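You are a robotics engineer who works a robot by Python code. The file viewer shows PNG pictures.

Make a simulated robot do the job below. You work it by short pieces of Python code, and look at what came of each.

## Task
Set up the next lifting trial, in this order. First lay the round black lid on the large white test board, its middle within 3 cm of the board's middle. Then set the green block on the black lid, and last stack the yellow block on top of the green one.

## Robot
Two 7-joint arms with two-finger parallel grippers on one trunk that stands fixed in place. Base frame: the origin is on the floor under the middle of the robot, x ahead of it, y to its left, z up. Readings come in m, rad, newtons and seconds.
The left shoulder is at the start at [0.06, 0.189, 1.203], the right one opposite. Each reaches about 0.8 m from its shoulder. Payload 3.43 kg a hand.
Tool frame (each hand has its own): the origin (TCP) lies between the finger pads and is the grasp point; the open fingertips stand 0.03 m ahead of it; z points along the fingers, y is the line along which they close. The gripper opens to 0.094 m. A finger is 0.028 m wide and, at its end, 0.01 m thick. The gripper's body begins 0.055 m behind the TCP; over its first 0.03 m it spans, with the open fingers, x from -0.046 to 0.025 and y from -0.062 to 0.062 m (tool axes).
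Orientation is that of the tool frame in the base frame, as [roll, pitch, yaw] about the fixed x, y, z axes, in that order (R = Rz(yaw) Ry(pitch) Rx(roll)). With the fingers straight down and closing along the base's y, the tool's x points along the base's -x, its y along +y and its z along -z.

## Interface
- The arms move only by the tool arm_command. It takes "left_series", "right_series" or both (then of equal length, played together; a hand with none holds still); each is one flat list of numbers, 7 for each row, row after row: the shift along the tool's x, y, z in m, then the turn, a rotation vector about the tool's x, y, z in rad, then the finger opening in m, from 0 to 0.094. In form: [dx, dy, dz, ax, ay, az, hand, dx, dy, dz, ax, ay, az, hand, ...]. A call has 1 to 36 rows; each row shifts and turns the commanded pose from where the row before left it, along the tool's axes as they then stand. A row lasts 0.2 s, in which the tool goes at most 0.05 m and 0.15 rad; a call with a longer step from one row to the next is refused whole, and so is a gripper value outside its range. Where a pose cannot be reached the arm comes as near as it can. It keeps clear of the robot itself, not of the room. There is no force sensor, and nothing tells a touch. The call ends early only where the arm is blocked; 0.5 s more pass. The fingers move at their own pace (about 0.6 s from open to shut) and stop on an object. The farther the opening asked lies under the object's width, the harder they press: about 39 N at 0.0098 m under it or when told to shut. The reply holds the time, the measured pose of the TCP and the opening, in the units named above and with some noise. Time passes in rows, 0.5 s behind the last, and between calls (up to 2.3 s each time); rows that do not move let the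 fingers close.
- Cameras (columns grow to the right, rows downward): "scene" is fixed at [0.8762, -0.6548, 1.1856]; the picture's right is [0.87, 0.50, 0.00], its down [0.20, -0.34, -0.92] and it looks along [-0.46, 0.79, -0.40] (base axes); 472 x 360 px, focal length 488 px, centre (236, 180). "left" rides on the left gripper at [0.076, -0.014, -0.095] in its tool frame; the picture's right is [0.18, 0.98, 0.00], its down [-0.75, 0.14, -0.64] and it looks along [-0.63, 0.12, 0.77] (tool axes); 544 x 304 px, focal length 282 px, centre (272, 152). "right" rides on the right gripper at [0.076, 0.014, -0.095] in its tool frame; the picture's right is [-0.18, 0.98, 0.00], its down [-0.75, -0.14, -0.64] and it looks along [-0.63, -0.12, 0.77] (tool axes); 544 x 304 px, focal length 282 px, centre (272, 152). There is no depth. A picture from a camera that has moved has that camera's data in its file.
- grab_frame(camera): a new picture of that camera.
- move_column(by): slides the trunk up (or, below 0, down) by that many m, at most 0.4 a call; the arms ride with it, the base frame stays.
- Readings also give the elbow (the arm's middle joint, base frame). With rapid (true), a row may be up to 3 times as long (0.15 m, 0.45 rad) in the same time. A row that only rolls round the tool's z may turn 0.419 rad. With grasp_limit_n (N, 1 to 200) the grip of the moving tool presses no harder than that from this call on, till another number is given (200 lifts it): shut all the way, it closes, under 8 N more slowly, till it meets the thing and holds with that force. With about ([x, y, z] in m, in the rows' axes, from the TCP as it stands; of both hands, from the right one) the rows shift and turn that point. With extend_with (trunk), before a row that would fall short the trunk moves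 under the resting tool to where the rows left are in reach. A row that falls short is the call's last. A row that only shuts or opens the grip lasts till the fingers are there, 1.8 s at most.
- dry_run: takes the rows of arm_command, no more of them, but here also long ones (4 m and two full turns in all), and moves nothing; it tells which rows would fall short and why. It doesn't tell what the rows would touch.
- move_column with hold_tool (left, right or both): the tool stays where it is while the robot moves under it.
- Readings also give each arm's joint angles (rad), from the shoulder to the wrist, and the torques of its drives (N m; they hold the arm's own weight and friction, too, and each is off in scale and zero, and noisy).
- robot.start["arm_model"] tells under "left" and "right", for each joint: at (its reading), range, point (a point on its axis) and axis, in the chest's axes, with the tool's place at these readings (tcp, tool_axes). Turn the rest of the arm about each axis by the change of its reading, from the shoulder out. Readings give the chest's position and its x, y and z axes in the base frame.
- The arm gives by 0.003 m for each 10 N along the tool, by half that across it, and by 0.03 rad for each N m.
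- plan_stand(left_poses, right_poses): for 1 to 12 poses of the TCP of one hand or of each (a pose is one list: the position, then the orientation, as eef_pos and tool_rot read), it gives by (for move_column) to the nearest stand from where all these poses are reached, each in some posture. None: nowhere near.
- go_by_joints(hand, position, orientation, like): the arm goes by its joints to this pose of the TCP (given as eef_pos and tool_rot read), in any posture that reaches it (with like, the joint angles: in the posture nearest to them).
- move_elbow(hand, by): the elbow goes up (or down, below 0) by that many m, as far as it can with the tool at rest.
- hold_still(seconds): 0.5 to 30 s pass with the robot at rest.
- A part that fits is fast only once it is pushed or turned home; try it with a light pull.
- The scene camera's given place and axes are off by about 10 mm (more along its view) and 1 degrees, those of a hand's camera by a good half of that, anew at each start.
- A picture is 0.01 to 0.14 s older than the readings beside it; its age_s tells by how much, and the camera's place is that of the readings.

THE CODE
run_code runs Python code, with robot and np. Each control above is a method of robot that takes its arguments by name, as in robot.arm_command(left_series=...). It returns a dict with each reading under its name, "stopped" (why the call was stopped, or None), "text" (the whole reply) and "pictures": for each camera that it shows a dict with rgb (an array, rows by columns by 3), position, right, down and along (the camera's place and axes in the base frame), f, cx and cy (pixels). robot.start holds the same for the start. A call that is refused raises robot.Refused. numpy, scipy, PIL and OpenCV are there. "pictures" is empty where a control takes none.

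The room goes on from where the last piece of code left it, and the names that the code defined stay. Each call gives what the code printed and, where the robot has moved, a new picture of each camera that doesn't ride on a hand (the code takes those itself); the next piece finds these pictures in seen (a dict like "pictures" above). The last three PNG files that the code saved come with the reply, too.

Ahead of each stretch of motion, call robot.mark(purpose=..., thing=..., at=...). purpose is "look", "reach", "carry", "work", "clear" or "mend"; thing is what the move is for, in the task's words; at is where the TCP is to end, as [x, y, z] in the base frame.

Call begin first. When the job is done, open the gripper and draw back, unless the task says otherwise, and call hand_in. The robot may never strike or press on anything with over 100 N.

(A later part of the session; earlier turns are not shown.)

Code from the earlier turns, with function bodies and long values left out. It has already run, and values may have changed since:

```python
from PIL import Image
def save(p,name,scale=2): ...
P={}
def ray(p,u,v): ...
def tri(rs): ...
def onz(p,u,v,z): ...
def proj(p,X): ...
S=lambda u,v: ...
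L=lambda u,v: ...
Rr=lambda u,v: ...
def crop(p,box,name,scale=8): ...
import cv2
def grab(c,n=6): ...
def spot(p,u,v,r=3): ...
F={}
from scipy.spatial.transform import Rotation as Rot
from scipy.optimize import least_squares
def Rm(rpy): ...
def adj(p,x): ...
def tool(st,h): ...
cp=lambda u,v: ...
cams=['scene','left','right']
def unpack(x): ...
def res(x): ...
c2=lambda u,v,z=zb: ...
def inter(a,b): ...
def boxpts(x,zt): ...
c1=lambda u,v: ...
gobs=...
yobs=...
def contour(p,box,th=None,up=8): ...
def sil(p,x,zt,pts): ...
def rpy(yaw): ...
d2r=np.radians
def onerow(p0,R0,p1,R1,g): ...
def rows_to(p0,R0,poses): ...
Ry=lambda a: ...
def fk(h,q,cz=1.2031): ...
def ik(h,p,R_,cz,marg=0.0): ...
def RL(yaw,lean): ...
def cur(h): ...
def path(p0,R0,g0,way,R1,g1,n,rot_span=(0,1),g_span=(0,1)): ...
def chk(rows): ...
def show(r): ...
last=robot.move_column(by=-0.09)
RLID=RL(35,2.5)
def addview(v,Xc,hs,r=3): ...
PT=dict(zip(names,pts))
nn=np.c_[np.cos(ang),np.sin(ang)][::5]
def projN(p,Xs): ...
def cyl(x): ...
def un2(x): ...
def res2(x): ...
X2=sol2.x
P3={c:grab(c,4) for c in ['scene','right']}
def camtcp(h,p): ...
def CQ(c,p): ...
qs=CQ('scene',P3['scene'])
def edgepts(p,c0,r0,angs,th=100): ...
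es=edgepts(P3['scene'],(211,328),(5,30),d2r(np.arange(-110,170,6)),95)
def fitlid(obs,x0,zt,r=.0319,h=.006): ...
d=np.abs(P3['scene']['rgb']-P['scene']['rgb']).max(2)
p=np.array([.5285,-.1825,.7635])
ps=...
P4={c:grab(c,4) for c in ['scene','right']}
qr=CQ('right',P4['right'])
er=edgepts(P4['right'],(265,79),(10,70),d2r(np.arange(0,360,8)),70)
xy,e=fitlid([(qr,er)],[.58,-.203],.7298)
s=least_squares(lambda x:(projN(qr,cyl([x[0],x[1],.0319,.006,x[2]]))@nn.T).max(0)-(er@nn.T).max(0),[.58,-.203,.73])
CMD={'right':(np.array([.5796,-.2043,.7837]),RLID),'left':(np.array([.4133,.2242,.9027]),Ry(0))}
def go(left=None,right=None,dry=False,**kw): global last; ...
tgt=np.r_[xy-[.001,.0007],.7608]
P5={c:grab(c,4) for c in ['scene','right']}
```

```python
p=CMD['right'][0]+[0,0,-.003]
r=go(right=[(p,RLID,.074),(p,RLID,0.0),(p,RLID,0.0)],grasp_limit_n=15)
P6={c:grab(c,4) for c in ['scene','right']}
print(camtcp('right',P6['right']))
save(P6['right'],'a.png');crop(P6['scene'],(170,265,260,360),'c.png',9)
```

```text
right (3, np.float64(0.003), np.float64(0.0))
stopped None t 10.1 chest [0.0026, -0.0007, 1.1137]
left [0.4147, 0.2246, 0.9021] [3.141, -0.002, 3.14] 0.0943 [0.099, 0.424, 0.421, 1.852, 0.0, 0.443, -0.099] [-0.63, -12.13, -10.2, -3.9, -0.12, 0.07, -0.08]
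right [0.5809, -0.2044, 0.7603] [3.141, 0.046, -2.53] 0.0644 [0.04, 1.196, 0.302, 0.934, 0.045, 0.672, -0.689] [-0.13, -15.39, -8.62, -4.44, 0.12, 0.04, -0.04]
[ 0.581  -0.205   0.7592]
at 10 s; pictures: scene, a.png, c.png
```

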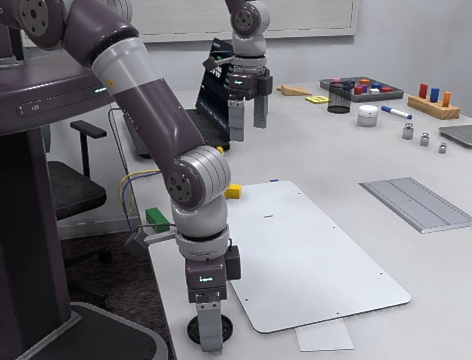

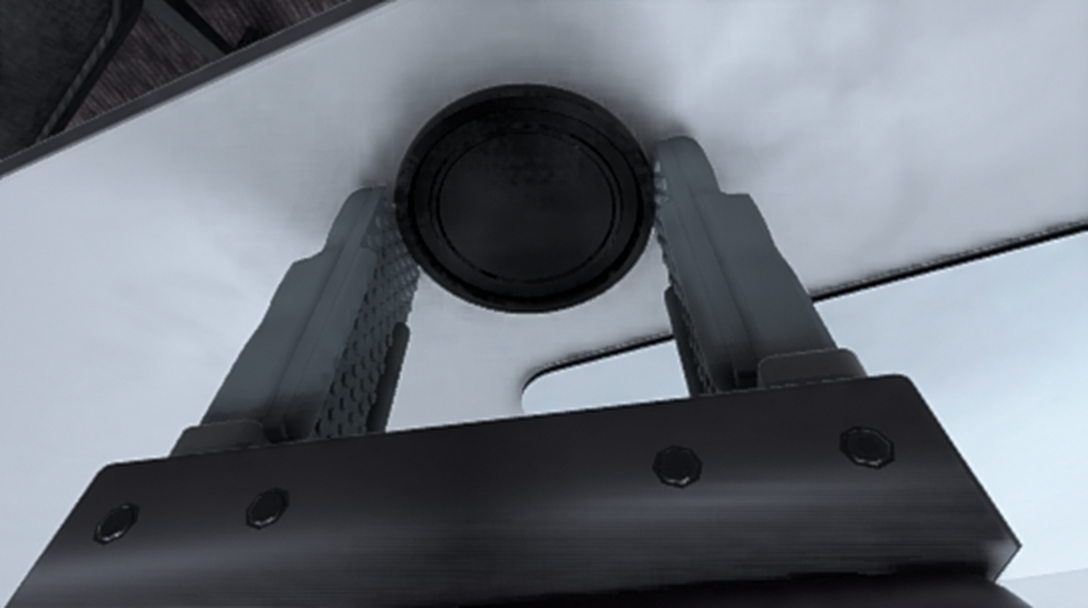

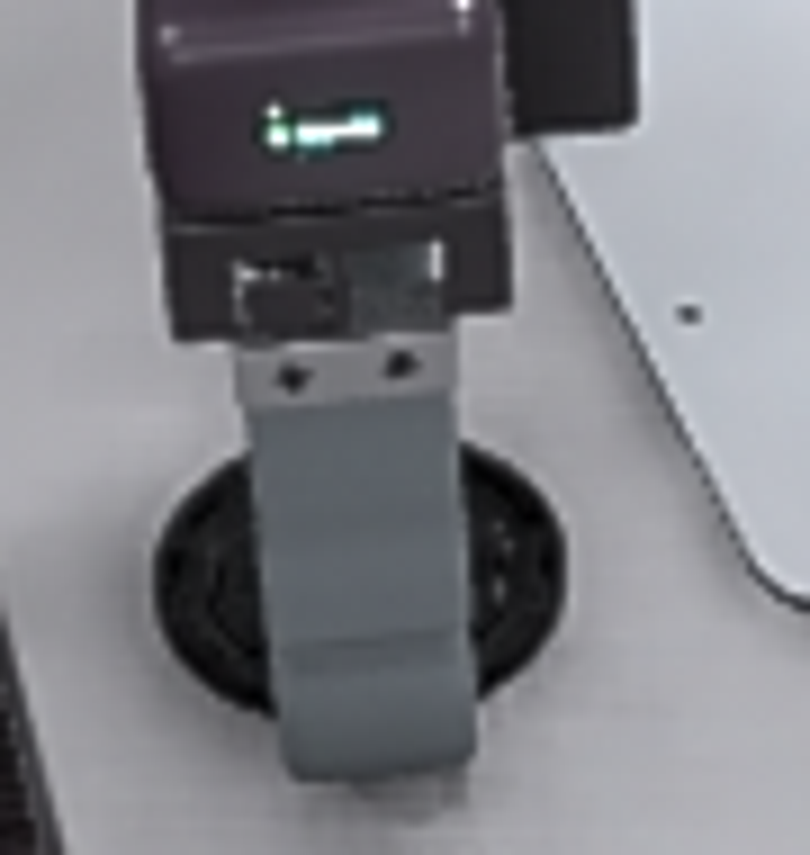

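```python
BM=np.array([.5565,.079])
p0=CMD['right'][0]
T=np.r_[BM-[.001,.0007],.778]
robot.mark(purpose='carry',thing='round black lid',at=[float(T[0]),float(T[1]),.763])
ps=[(p0+[0,0,.008],RLID,0.)]+path(p0+[0,0,.008],RLID,0,[p0+[-.001,.008,.032],[.572,-.13,.815],[.560,.02,.812],T+[0,-.008,.012],T],RLID,0,11)
t=go(right=ps,dry=True)
if 'every row' in t:
    r=go(right=ps)
    P7={c:grab(c,4) for c in cams}
    print(camtcp('right',P7['right']))
    save(P7['right'],'a.png');save(P7['scene'],'c.png',3)
```

```text
right (12, np.float64(0.0388), np.float64(0.0))
every row is in reach
right (12, np.float64(0.0388), np.float64(0.0))
stopped None t 13.4 chest [0.0024, 0.0028, 1.1131]
left [0.4149, 0.2251, 0.9019] [-3.14, -0.002, 3.14] 0.0943 [0.099, 0.424, 0.421, 1.852, 0.0, 0.445, -0.099] [-0.24, -12.19, -10.32, -3.91, -0.07, 0.03, -0.15]
right [0.5559, 0.08, 0.7807] [-3.142, 0.045, -2.528] 0.0644 [-0.496, 1.356, 0.15, 0.714, 0.007, 0.873, -0.122] [-0.19, -18.41, -10.18, -5.72, 0.23, 0.03, 0.02]
[0.5556 0.079  0.7795]
at 13 s; pictures: scene, a.png, c.png
```

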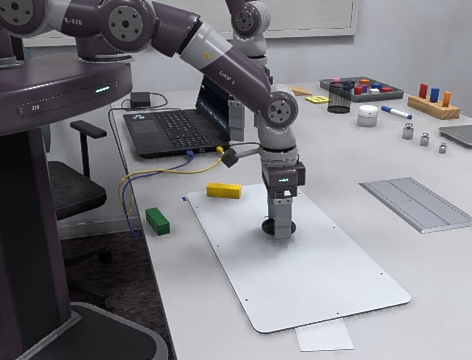

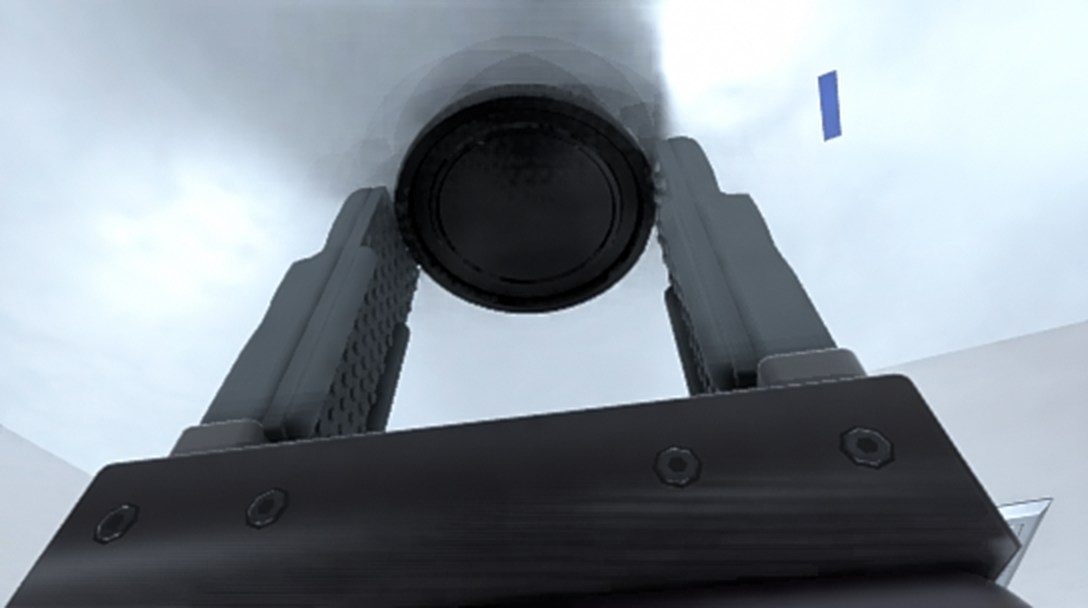

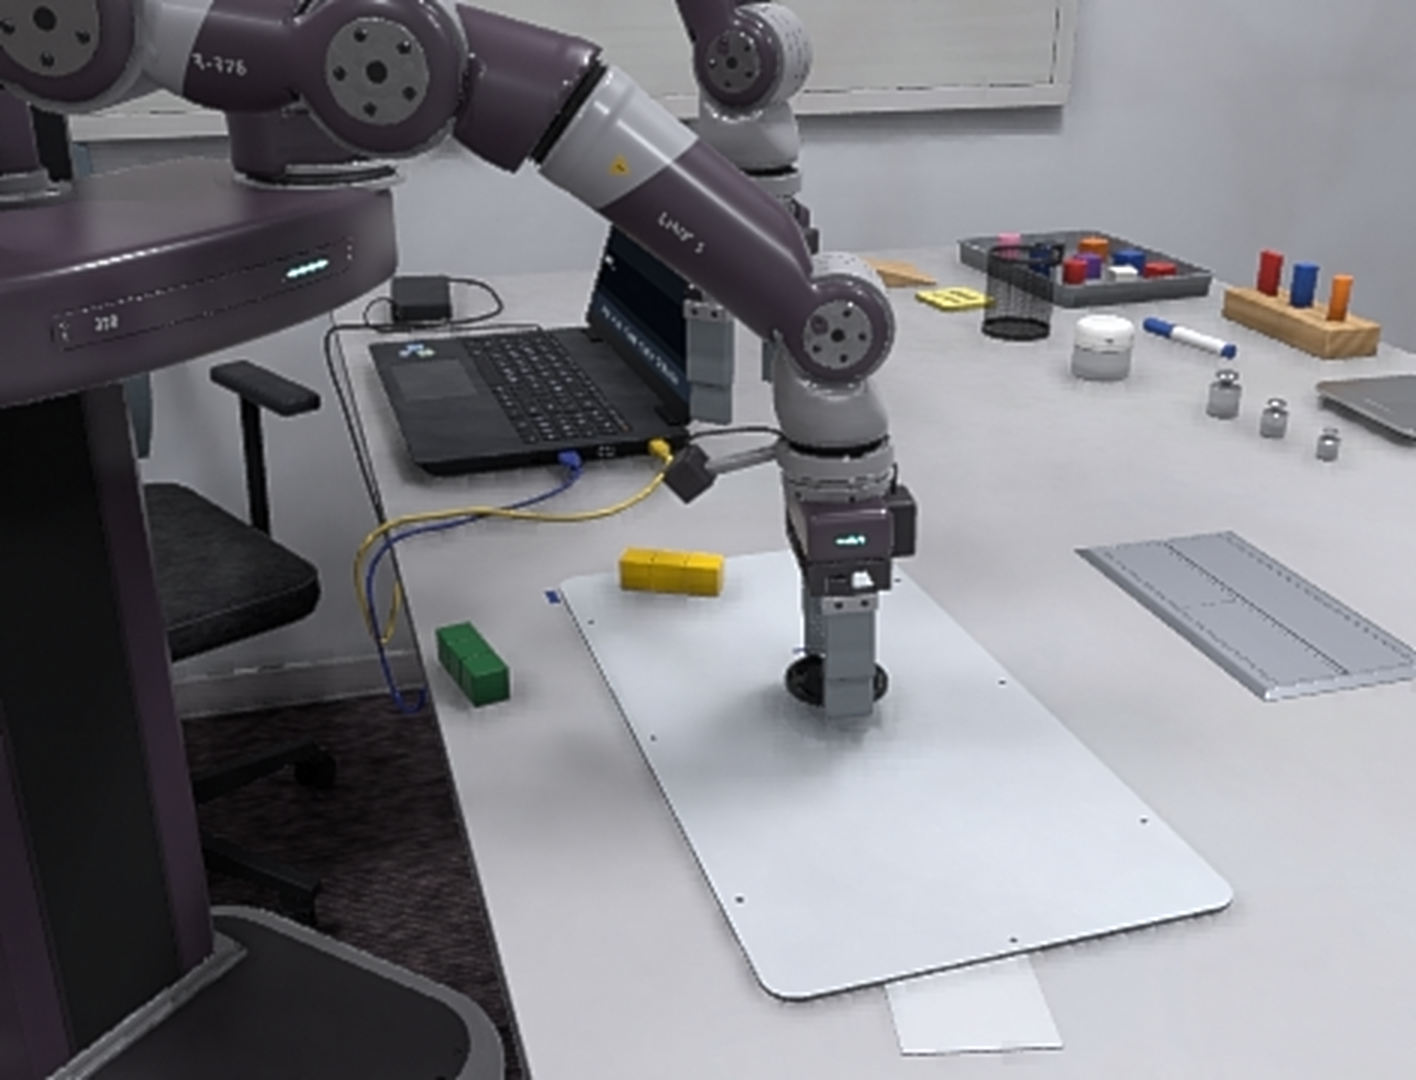

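```python
p0=CMD['right'][0];T=np.r_[p0[:2]-[0,.001],.7612]
ps=path(p0,RLID,0,[T],RLID,0,3)
t=go(right=ps,dry=True);assert 'every row' in t
r=go(right=ps)
P8=grab('right',3);save(P8,'a.png');print(camtcp('right',P8))
assert r['right_eef_pos'][2]<.766 and r['right_gripper_width']>.06
PARK=np.array([.43,-.26,.91])
robot.mark(purpose='clear',thing='round black lid',at=list(map(float,PARK)))
ps=[(T,RLID,.080),(T+[0,0,.010],RLID,.084)]+path(T+[0,0,.010],RLID,.084,[T+[-.003,-.004,.04],[.53,.01,.855],[.47,-.15,.90],PARK],Ry(0),.094,12,rot_span=(.1,1))
t=go(right=ps,dry=True);assert 'every row' in t
r=go(right=ps)
P9={c:grab(c,6) for c in cams}
save(P9['scene'],'c.png',3)
```

```text
right (3, np.float64(0.0072), np.float64(0.0))
every row is in reach
right (3, np.float64(0.0072), np.float64(0.0))
stopped None t 14.5 chest [0.0023, 0.0027, 1.1132]
left [0.4148, 0.2251, 0.902] [-3.14, -0.002, 3.14] 0.0943 [0.099, 0.424, 0.421, 1.854, 0.0, 0.443, -0.099] [-0.45, -11.94, -9.98, -3.68, -0.11, 0.06, -0.15]
right [0.5547, 0.077, 0.7633] [-3.142, 0.045, -2.528] 0.0644 [-0.492, 1.401, 0.147, 0.686, 0.007, 0.86, -0.126] [-0.05, -18.26, -10.05, -5.47, 0.22, 0.11, 0.01]
[0.5557 0.0763 0.7625]
right (14, np.float64(0.0462), np.float64(0.075))
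every row is in reach
right (14, np.float64(0.0462), np.float64(0.075))
stopped None t 18.6 chest [0.0022, -0.001, 1.1137]
left [0.4149, 0.2241, 0.9022] [3.141, -0.002, 3.14] 0.0943 [0.099, 0.426, 0.421, 1.85, 0.0, 0.445, -0.099] [-0.19, -12.34, -10.2, -3.87, -0.07, 0.01, -0.11]
right [0.4302, -0.2611, 0.9115] [3.137, 0.0, -3.141] 0.0921 [0.195, 0.375, 0.538, 1.684, 0.009, 0.543, -0.204] [-0.44, -11.04, -8.43, -4.51, 0.23, 0.11, 0.07]
at 19 s; pictures: scene, a.png, c.png
```

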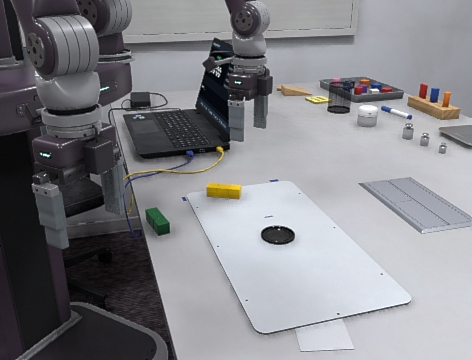

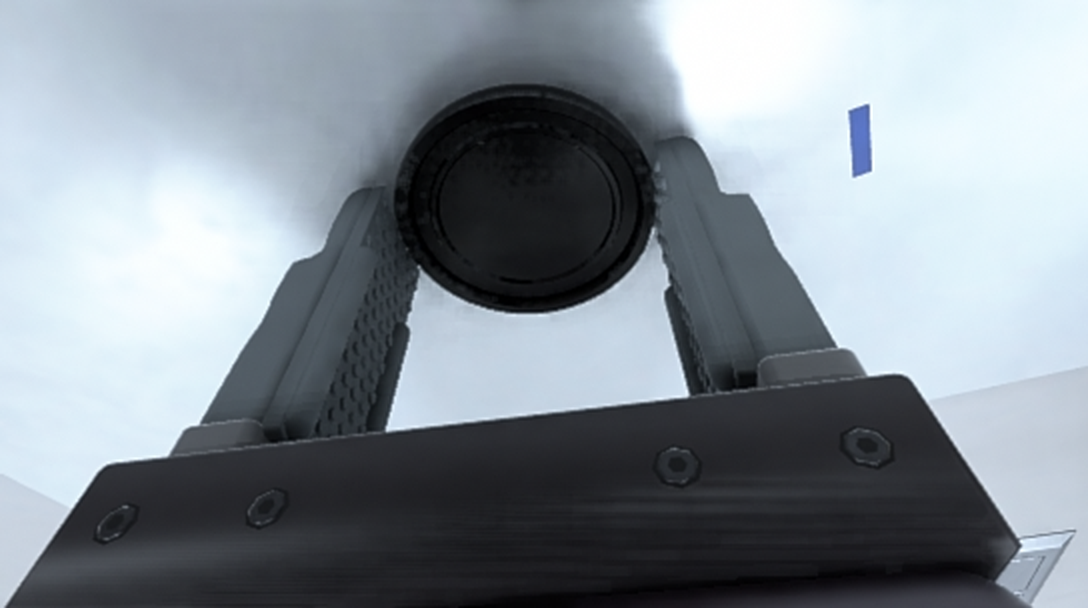

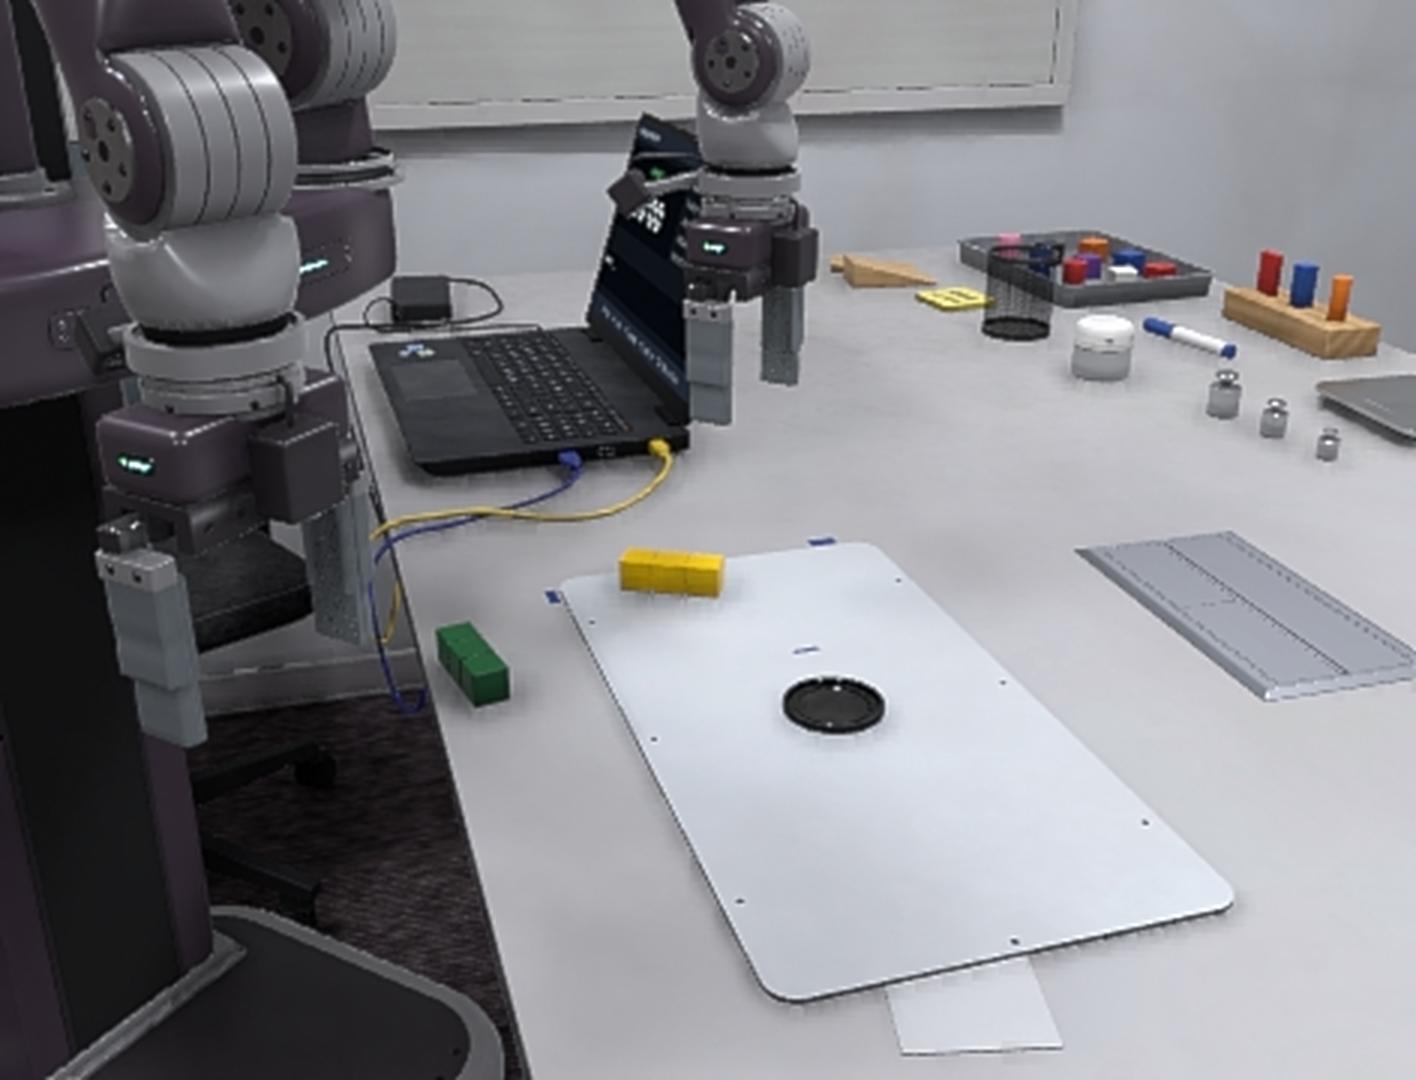

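```python
qs=CQ('scene',P9['scene'])
es=edgepts(P9['scene'],(278,235),(3,30),d2r(np.arange(0,360,8)),120)
LID,e=fitlid([(qs,es)],[.557,.078],.733);print('lid',LID,e)
for n in ['h3','h5','h1']: print(n,onz(qs,*spot(P9['scene'],*F[n]['scene'],2),.733))
for nm,obs,zt,x0 in [('g',gobs,.7298,[.35,-.02,-.8,.075,.025,.025]),('y',yobs,.733,[.37,.18,.7,.075,.025,.025])]:
    s=least_squares(lambda x:np.ravel([proj(qs,boxpts(x,zt)(*ijk))-uv for ijk,uv in obs]),x0);print(nm,s.x,np.degrees(s.x[2]))
G=np.array([.3295,.0045]);RG=Ry(-33)
CMD['left']=(np.array([.4142,.2243,.9024]),Rm([3.141,-.002,3.140]))
robot.mark(purpose='reach',thing='green block',at=[.3295,.0045,.766])
ps=path(*CMD['left'],.094,[[.36,.08,.87],[*(G+[.002,.006]),.825],[*G,.805]],RG,.065,10,rot_span=(0,.9))
t=go(left=ps,dry=True);assert 'every row' in t
r=go(left=ps)
P10={c:grab(c,4) for c in ['scene','left']}
print(camtcp('left',P10['left']))
save(P10['left'],'a.png');crop(P10['scene'],(110,150,210,250),'c.png',9)
```

```text
lid [0.5562 0.078 ] 0.6887419453425895
h3 [0.6381 0.1634 0.733 ]
h5 [ 0.476  -0.0079  0.733 ]
h1 [ 0.5959 -0.1221  0.733 ]
g [ 0.3295  0.0045 -0.5721  0.0734  0.0236  0.0234] -32.778567998371905
y [0.3751 0.1866 0.3182 0.0748 0.0252 0.0232] 18.229259242465652
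left (10, np.float64(0.0357), np.float64(0.084))
every row is in reach
left (10, np.float64(0.0357), np.float64(0.084))
stopped None t 21.5 chest [0.0018, -0.001, 1.1143]
left [0.3303, 0.004, 0.8046] [-3.137, 0.001, 2.566] 0.065 [-0.597, 0.604, 0.578, 1.81, 0.024, 0.148, 0.0] [-0.11, -13.05, -8.88, -1.94, -0.05, -0.01, -0.14]
right [0.4301, -0.2612, 0.9119] [3.136, 0.0, -3.141] 0.0921 [0.195, 0.377, 0.538, 1.682, 0.009, 0.543, -0.204] [-0.19, -11.4, -8.31, -4.43, 0.24, 0.1, 0.0]
[0.33   0.0034 0.8047]
at 22 s; pictures: scene, a.png, c.png
```

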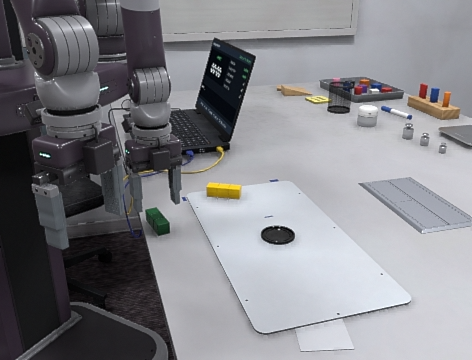

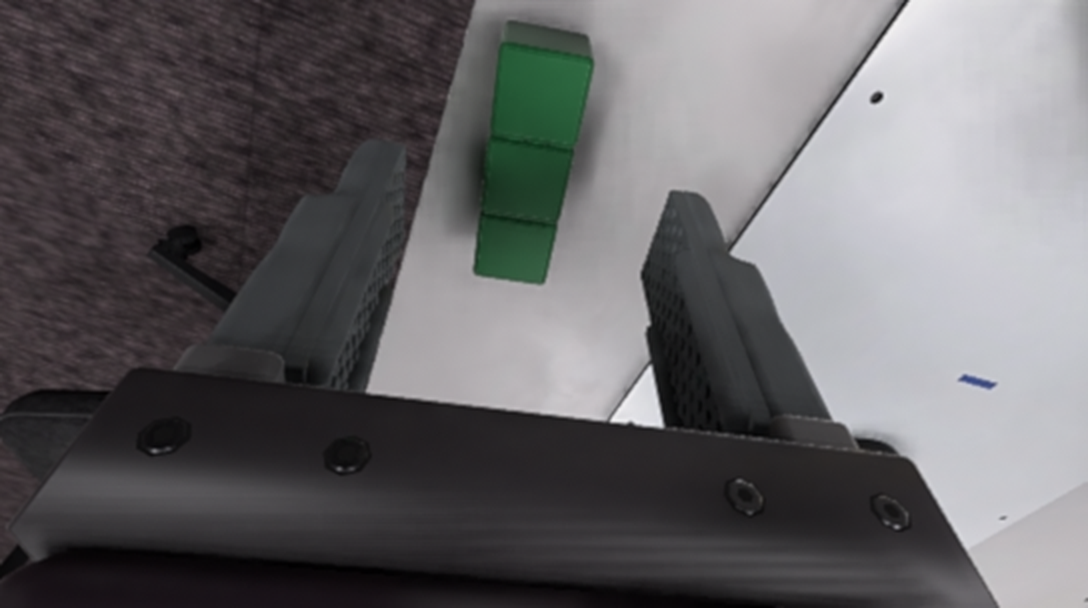

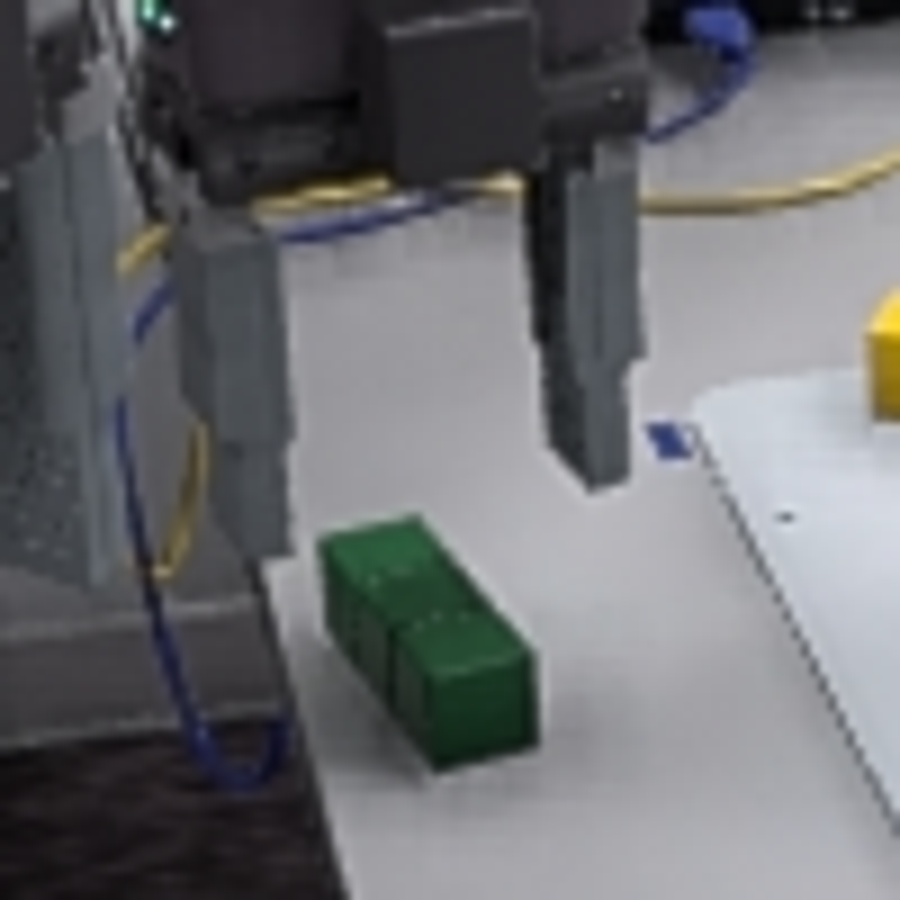

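```python
ql=CQ('left',P10['left'])
h2=lambda u,v:np.array([u/2,v/2])
lobs=[((-1,-1,1),h2(499,42)),((-1,1,1),h2(594,58)),((1,1,1),h2(546,284)),((1,-1,1),h2(473,274)),((-1,-1,0),h2(505,20)),((-1,1,0),h2(588,35))]
s=least_squares(lambda x:np.ravel([proj(ql,boxpts(x,.7298)(*ijk))-uv for ijk,uv in lobs]+[proj(qs,boxpts(x,.7298)(*ijk))-uv for ijk,uv in gobs]),[.33,.004,-.57,.074,.024,.024]);print(s.x,np.degrees(s.x[2]),s.fun)
s1=least_squares(lambda x:np.ravel([proj(ql,boxpts([*x,*s.x[3:]],.7298)(*ijk))-uv for ijk,uv in lobs]),s.x[:3]);print(s1.x,np.degrees(s1.x[2]),s1.fun)
print(onz(ql,*spot(P10['left'],438,48.5,5),.733),PT['h7'])
G=(s.x[:2]+s1.x[:2])/2;assert np.linalg.norm(G-[.3295,.0045])<.005
RG=Ry(np.degrees(s1.x[2]))
T=np.r_[G-[.0005,-.0005],.765]
r=go(left=path(*CMD['left'],.065,[T],RG,.052,4))
P11={c:grab(c,3) for c in ['scene','left']}
save(P11['left'],'a.png');crop(P11['scene'],(110,150,210,250),'c.png',9)
```

```text
[ 0.3307  0.0021 -0.5622  0.0718  0.0238  0.0239] -32.21205231603778 [ 0.0814  0.4232 -0.0768  0.8395 -0.0016 -0.0728  0.5256  0.0368 -0.0017
 -0.7817  0.3308 -0.6548 -0.3405  0.5918 -0.2808  0.5274 -0.4106  0.2967
 -0.5296  0.0898 -0.0079  0.448  -0.0171  0.4611 -0.447   0.8471]
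[ 0.3306  0.002  -0.5632] -32.26928129146252 [-0.0275  0.4156 -0.1937  0.8813 -0.1954 -0.0637  0.3336  0.0173 -0.0977
 -0.7885  0.2277 -0.6168]
[0.3553 0.1041 0.733 ] [0.3551 0.1066]
left (4, np.float64(0.0125), np.float64(0.004))
stopped None t 22.7 chest [0.0019, -0.0009, 1.1144]
left [0.3303, 0.0034, 0.7664] [3.141, 0.003, 2.582] 0.0522 [-0.604, 0.724, 0.602, 1.728, -0.012, 0.084, 0.059] [-0.11, -13.55, -8.45, -1.33, -0.07, -0.1, -0.15]
right [0.4301, -0.2611, 0.9119] [3.136, 0.0, -3.141] 0.0921 [0.195, 0.375, 0.538, 1.684, 0.009, 0.543, -0.204] [-0.08, -11.26, -8.47, -4.48, 0.26, 0.1, 0.01]
at 23 s; pictures: scene, a.png, c.png
```

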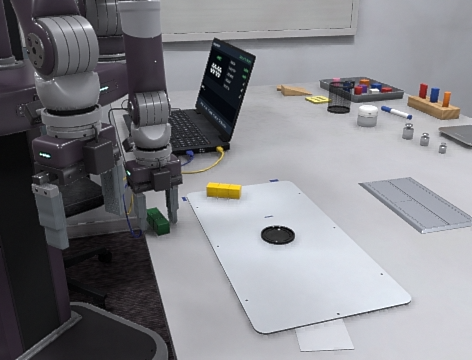

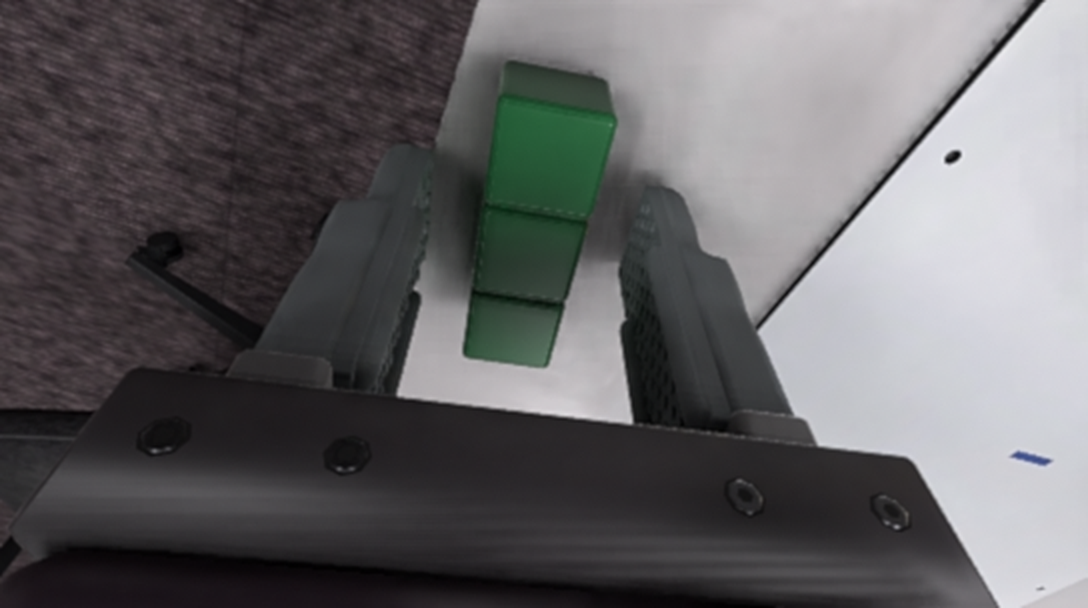

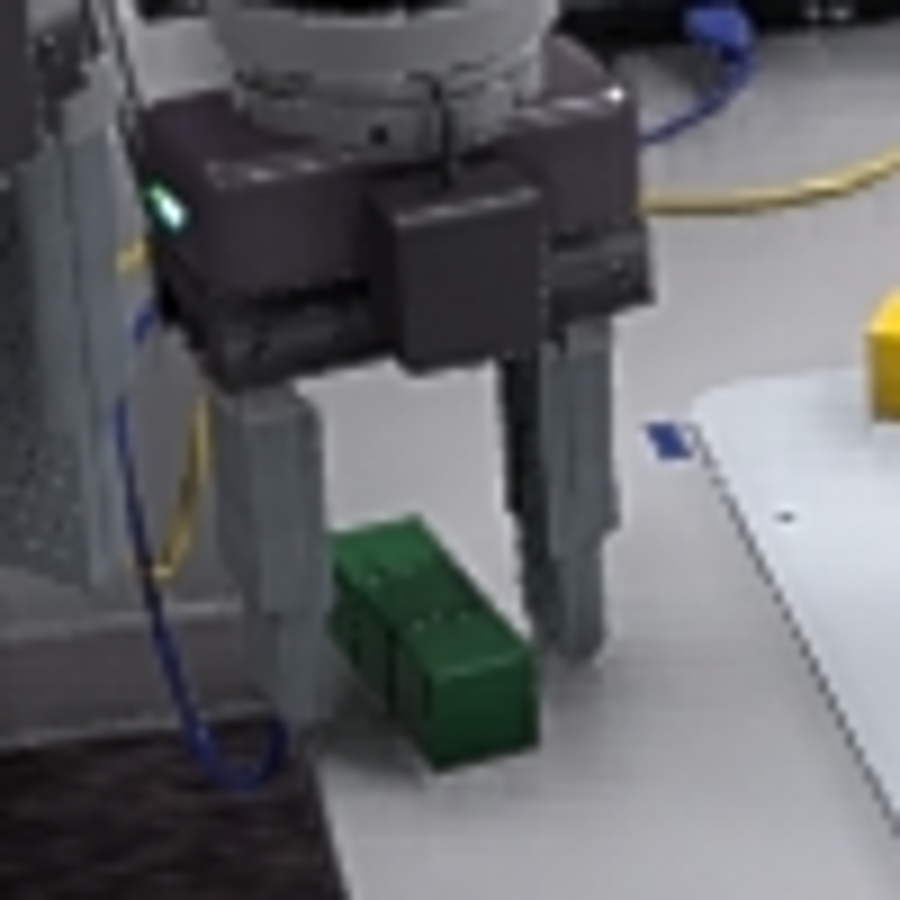

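```python
p0=CMD['left'][0];ZG=p0[2]
r=go(left=[(p0,RG,0.)],grasp_limit_n=15)
P12=grab('left',3);save(P12,'b.png');st12=dict(r)
assert .018<r['left_gripper_width']<.028
RP=Ry(-14)
robot.mark(purpose='carry',thing='green block',at=[float(LID[0]),float(LID[1]),.775])
T=np.r_[LID,.792]
ps=[(p0+[0,0,.010],RG,0.)]+path(p0+[0,0,.010],RG,0,[p0+[.006,.002,.034],[.43,.036,.822],[.53,.069,.815],T],RP,0,10,rot_span=(.1,.9))
t=go(left=ps,dry=True);assert 'every row' in t
r=go(left=ps)
P13={c:grab(c,4) for c in ['scene','left']}
print(camtcp('left',P13['left']))
save(P13['left'],'a.png');crop(P13['scene'],(230,165,330,265),'c.png',9)
```

```text
left (1, np.float64(0.0), np.float64(0.0))
stopped None t 24.5 chest [0.0016, -0.001, 1.1144]
left [0.3301, 0.0029, 0.7669] [-3.14, -0.001, 2.584] 0.0245 [-0.604, 0.726, 0.599, 1.726, 0.016, 0.093, 0.03] [-0.01, -12.55, -8.88, -2.31, -0.07, -0.11, -0.16]
right [0.4299, -0.2612, 0.912] [3.136, 0.0, -3.141] 0.0921 [0.195, 0.377, 0.538, 1.682, 0.009, 0.543, -0.204] [-0.12, -11.15, -8.19, -4.45, 0.27, 0.09, 0.05]
left (11, np.float64(0.0384), np.float64(0.052))
every row is in reach
left (11, np.float64(0.0384), np.float64(0.052))
stopped None t 27.2 chest [0.0027, -0.001, 1.1136]
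left [0.5565, 0.0786, 0.7925] [3.141, 0.0, 2.897] 0.0243 [-0.222, 1.119, 0.236, 1.086, 0.002, 0.702, -0.023] [-0.54, -19.03, -12.06, -5.04, -0.14, -0.01, -0.09]
right [0.43, -0.2608, 0.9121] [3.136, 0.0, -3.141] 0.0921 [0.195, 0.374, 0.539, 1.686, 0.009, 0.541, -0.204] [-0.14, -11.23, -8.61, -4.54, 0.26, 0.17, 0.06]
[0.557  0.0756 0.7937]
at 27 s; pictures: scene, b.png, a.png, c.png
```

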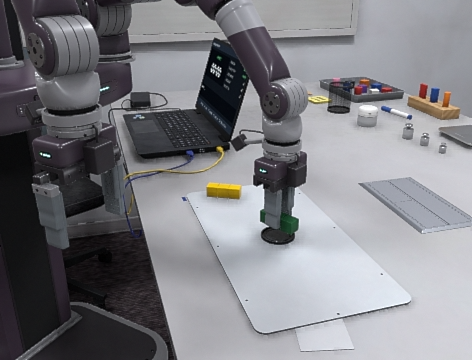

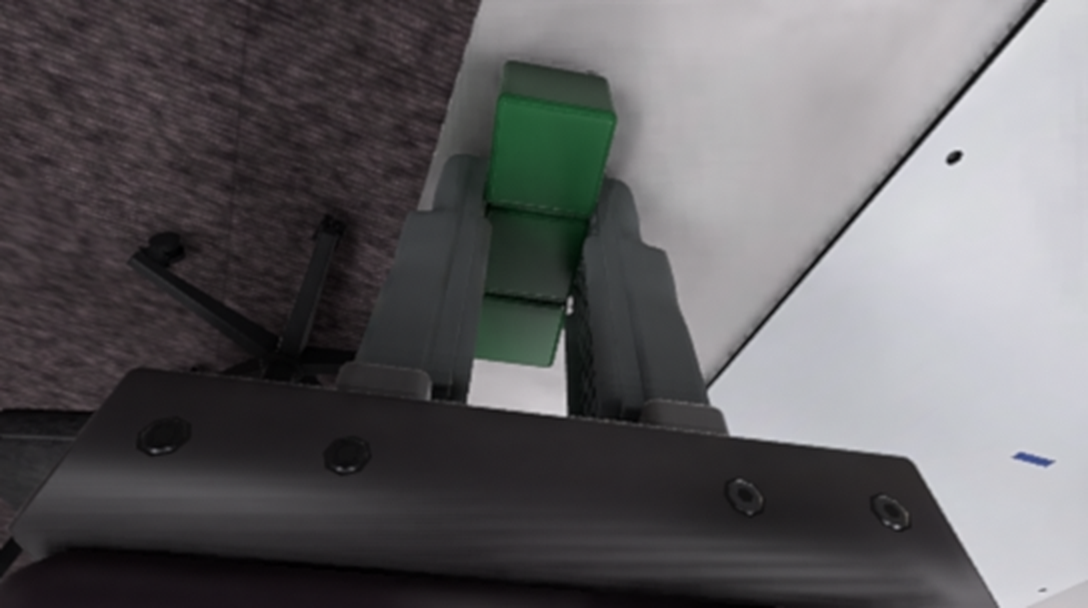

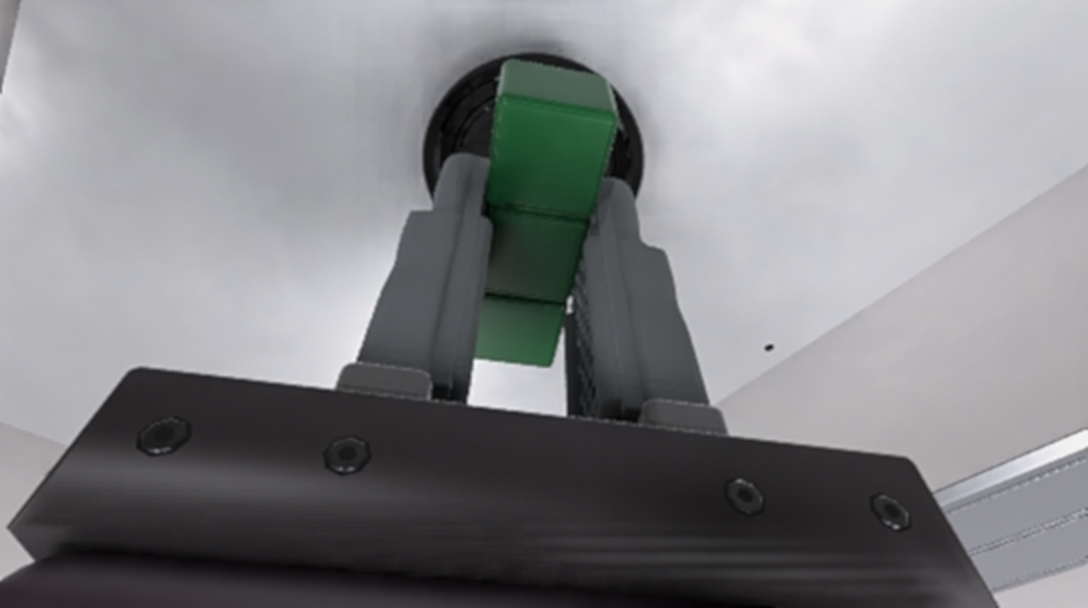

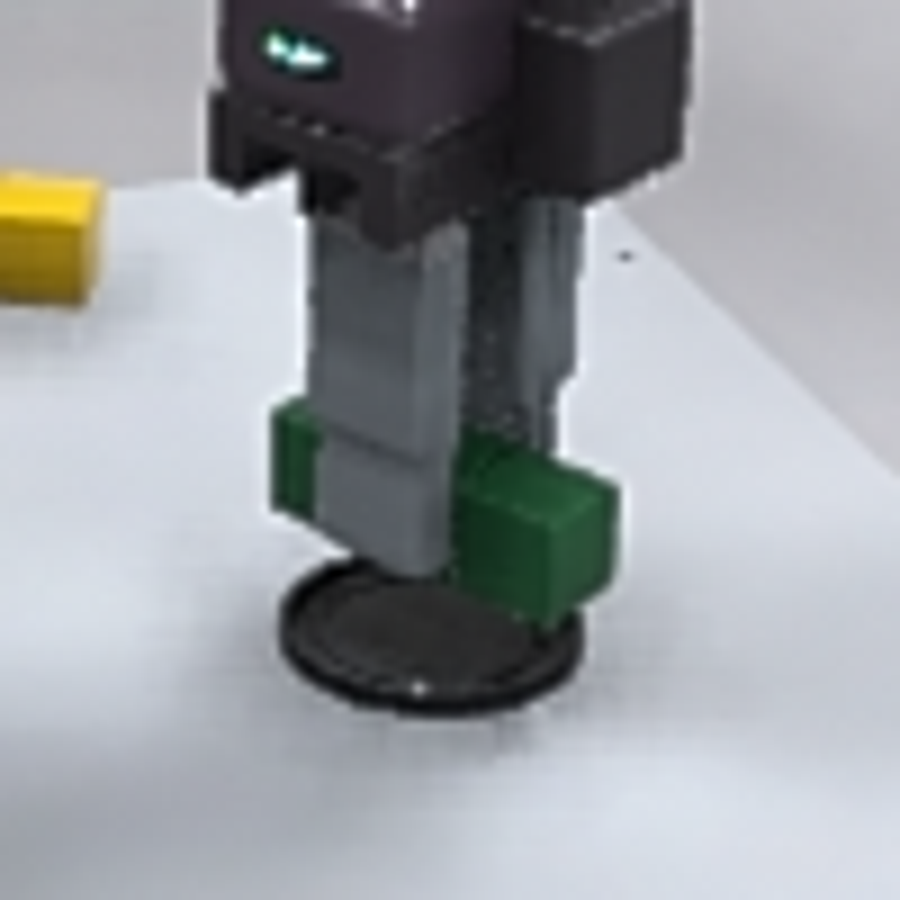

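```python
ql=CQ('left',P13['left'])
el=np.vstack([edgepts(P13['left'],(267,80),(45,70),d2r(np.arange(165,248,6)),80),edgepts(P13['left'],(267,80),(50,70),d2r(np.arange(-25,12,6)),80),edgepts(P13['left'],(267,80),(51,70),d2r(np.arange(-95,-75,6)),80)])
print('lid by left',fitlid([(ql,el)],LID,.733,r=.0322))
lobs=[((-1,-1,1),h2(497,94)),((-1,1,1),h2(618,115)),((1,1,1),h2(552,367)),((-1,-1,0),h2(504,58)),((-1,1,0),h2(607,76))]
c9=lambda u,v:np.array([230+u/9,165+v/9])
sobs=[((-1,-1,1),c9(270,412)),((-1,-1,0),c9(272,510)),((1,-1,1),c9(549,524)),((1,-1,0),c9(547,630)),((1,1,1),c9(621,481)),((1,1,0),c9(616,584))]
for nm,q,ob in [('left',ql,lobs),('scene',qs,sobs)]:
    s=least_squares(lambda x:np.ravel([proj(q,boxpts([*x[:3],.073,.0243,.0243],.7555)(*ijk))-uv for ijk,uv in ob]),[.556,.078,-.24]);print(nm,s.x,np.degrees(s.x[2]),s.fun.round(1))
s=least_squares(lambda x:np.ravel([proj(q,boxpts([*x[:3],x[4],.0243,.0243],x[3])(*ijk))-uv for q,ob in [(ql,lobs),(qs,sobs)] for ijk,uv in ob]),[.556,.078,-.24,.755,.073]);print(s.x,s.fun.round(1))
```

```text
lid by left (array([0.5578, 0.0765]), np.float64(0.23540159731721774))
left [ 0.5582  0.0763 -0.2383] -13.651868642407823 [-0.3  0.3 -0.   0.3  0.1  0.3 -0.1 -0.6  0.4 -0.2]
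scene [ 0.5573  0.0789 -0.245 ] -14.03786551422866 [ 0.1 -0.3 -0.3  0.2  0.1 -0.1 -0.2 -0.1  0.2 -0.   0.1  0.2]
[ 0.5578  0.0764 -0.2377  0.7561  0.0725] [-0.4  0.4  0.2  0.4  0.3  0.2 -0.2 -0.6  0.5 -0.2 -0.2  0.1 -0.6  0.6
 -0.1  0.1 -0.5  0.2 -0.1  0.2 -0.2  0.5]
at 27 s; pictures: none, as the robot has not moved
```

```python
p0=CMD['left'][0];T=np.r_[p0[:2]-[.0005,0],.7738]
r=go(left=path(p0,RP,0,[T],RP,0,3))
P14={c:grab(c,4) for c in ['scene','left']}
print(camtcp('left',P14['left']))
save(P14['left'],'a.png');crop(P14['scene'],(230,165,330,265),'c.png',9)
```

```text
left (3, np.float64(0.0078), np.float64(0.0))
stopped None t 28.3 chest [0.0025, -0.0011, 1.1136]
left [0.5556, 0.0784, 0.7758] [-3.14, 0.002, 2.897] 0.0243 [-0.218, 1.164, 0.236, 1.056, 0.003, 0.684, -0.028] [-0.31, -17.96, -11.27, -4.35, -0.12, 0.22, -0.1]
right [0.43, -0.2609, 0.912] [3.136, 0.0, -3.141] 0.0921 [0.195, 0.374, 0.538, 1.686, 0.009, 0.541, -0.204] [-0.27, -10.85, -8.36, -4.42, 0.27, 0.16, 0.05]
[0.5564 0.0775 0.7758]
at 28 s; pictures: scene, a.png, c.png
```

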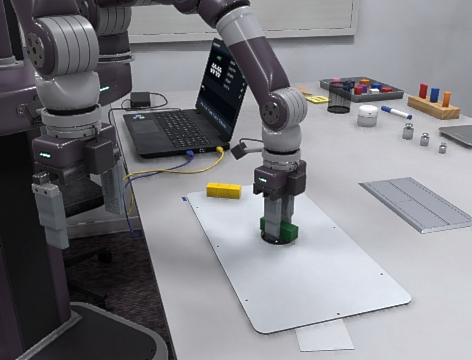

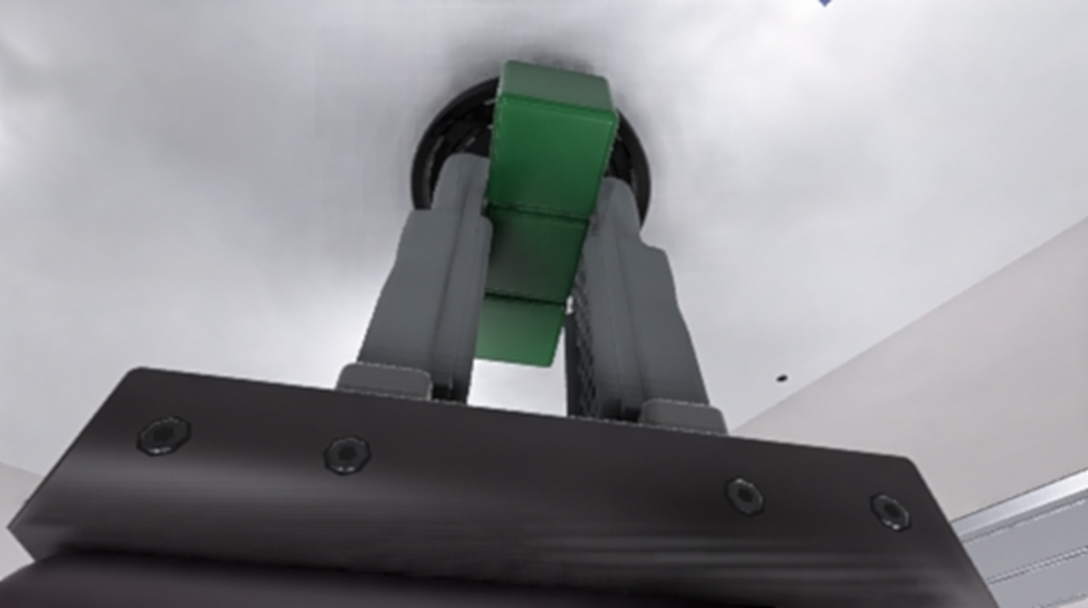

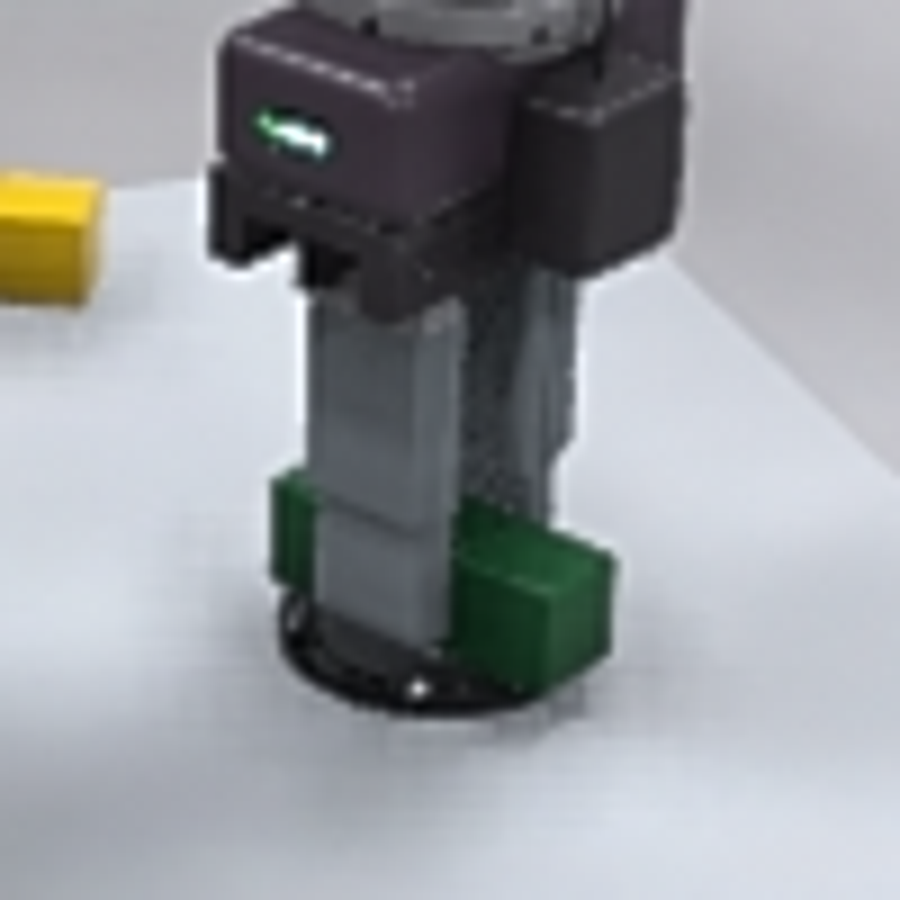

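```python
p0=CMD['left'][0]
robot.mark(purpose='clear',thing='green block',at=[float(p0[0]),float(p0[1]),.818])
r=go(left=[(p0,RP,.046),(p0+[0,0,.010],RP,.052),(p0+[0,0,.028],RP,.056),(p0+[-.002,.001,.044],RP,.060)])
Y=np.array([.3757,.1850]);RY=Ry(18.2)
robot.mark(purpose='reach',thing='yellow block',at=[.3757,.185,.768])
p0=CMD['left'][0]
ps=path(p0,RP,.060,[[.48,.122,.838],[*(Y+[.015,-.009]),.825],[*Y,.808]],RY,.065,8,rot_span=(0,.95))
t=go(left=ps,dry=True);assert 'every row' in t
r=go(left=ps)
P15={c:grab(c,5) for c in ['scene','left']}
print(camtcp('left',P15['left']))
save(P15['left'],'a.png');crop(P15['scene'],(185,150,315,260),'c.png',9)
```

```text
left (4, np.float64(0.018), np.float64(0.0))
stopped None t 29.7 chest [0.0023, -0.001, 1.1135]
left [0.5518, 0.0791, 0.8182] [3.137, 0.004, 2.896] 0.0604 [-0.222, 1.037, 0.246, 1.143, -0.005, 0.712, -0.019] [-0.26, -17.61, -12.49, -5.34, -0.09, 0.11, -0.1]
right [0.4299, -0.2609, 0.912] [3.136, 0.0, -3.141] 0.0921 [0.195, 0.374, 0.538, 1.686, 0.009, 0.543, -0.204] [-0.33, -11.2, -8.4, -4.53, 0.26, 0.07, 0.03]
left (8, np.float64(0.0373), np.float64(0.096))
every row is in reach
left (8, np.float64(0.0373), np.float64(0.096))
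stopped None t 31.7 chest [0.0022, -0.0006, 1.1136]
left [0.3749, 0.1861, 0.8085] [-3.138, -0.001, -2.821] 0.0641 [-0.009, 0.552, 0.623, 1.834, 0.024, 0.129, 0.305] [-0.37, -12.62, -9.25, -1.55, -0.1, 0.12, -0.12]
right [0.4293, -0.261, 0.912] [3.137, 0.0, -3.141] 0.0921 [0.195, 0.375, 0.538, 1.684, 0.009, 0.543, -0.204] [-0.58, -11.95, -8.12, -4.04, 0.24, 0.05, 0.02]
[0.3751 0.1848 0.8097]
at 32 s; pictures: scene, a.png, c.png
```

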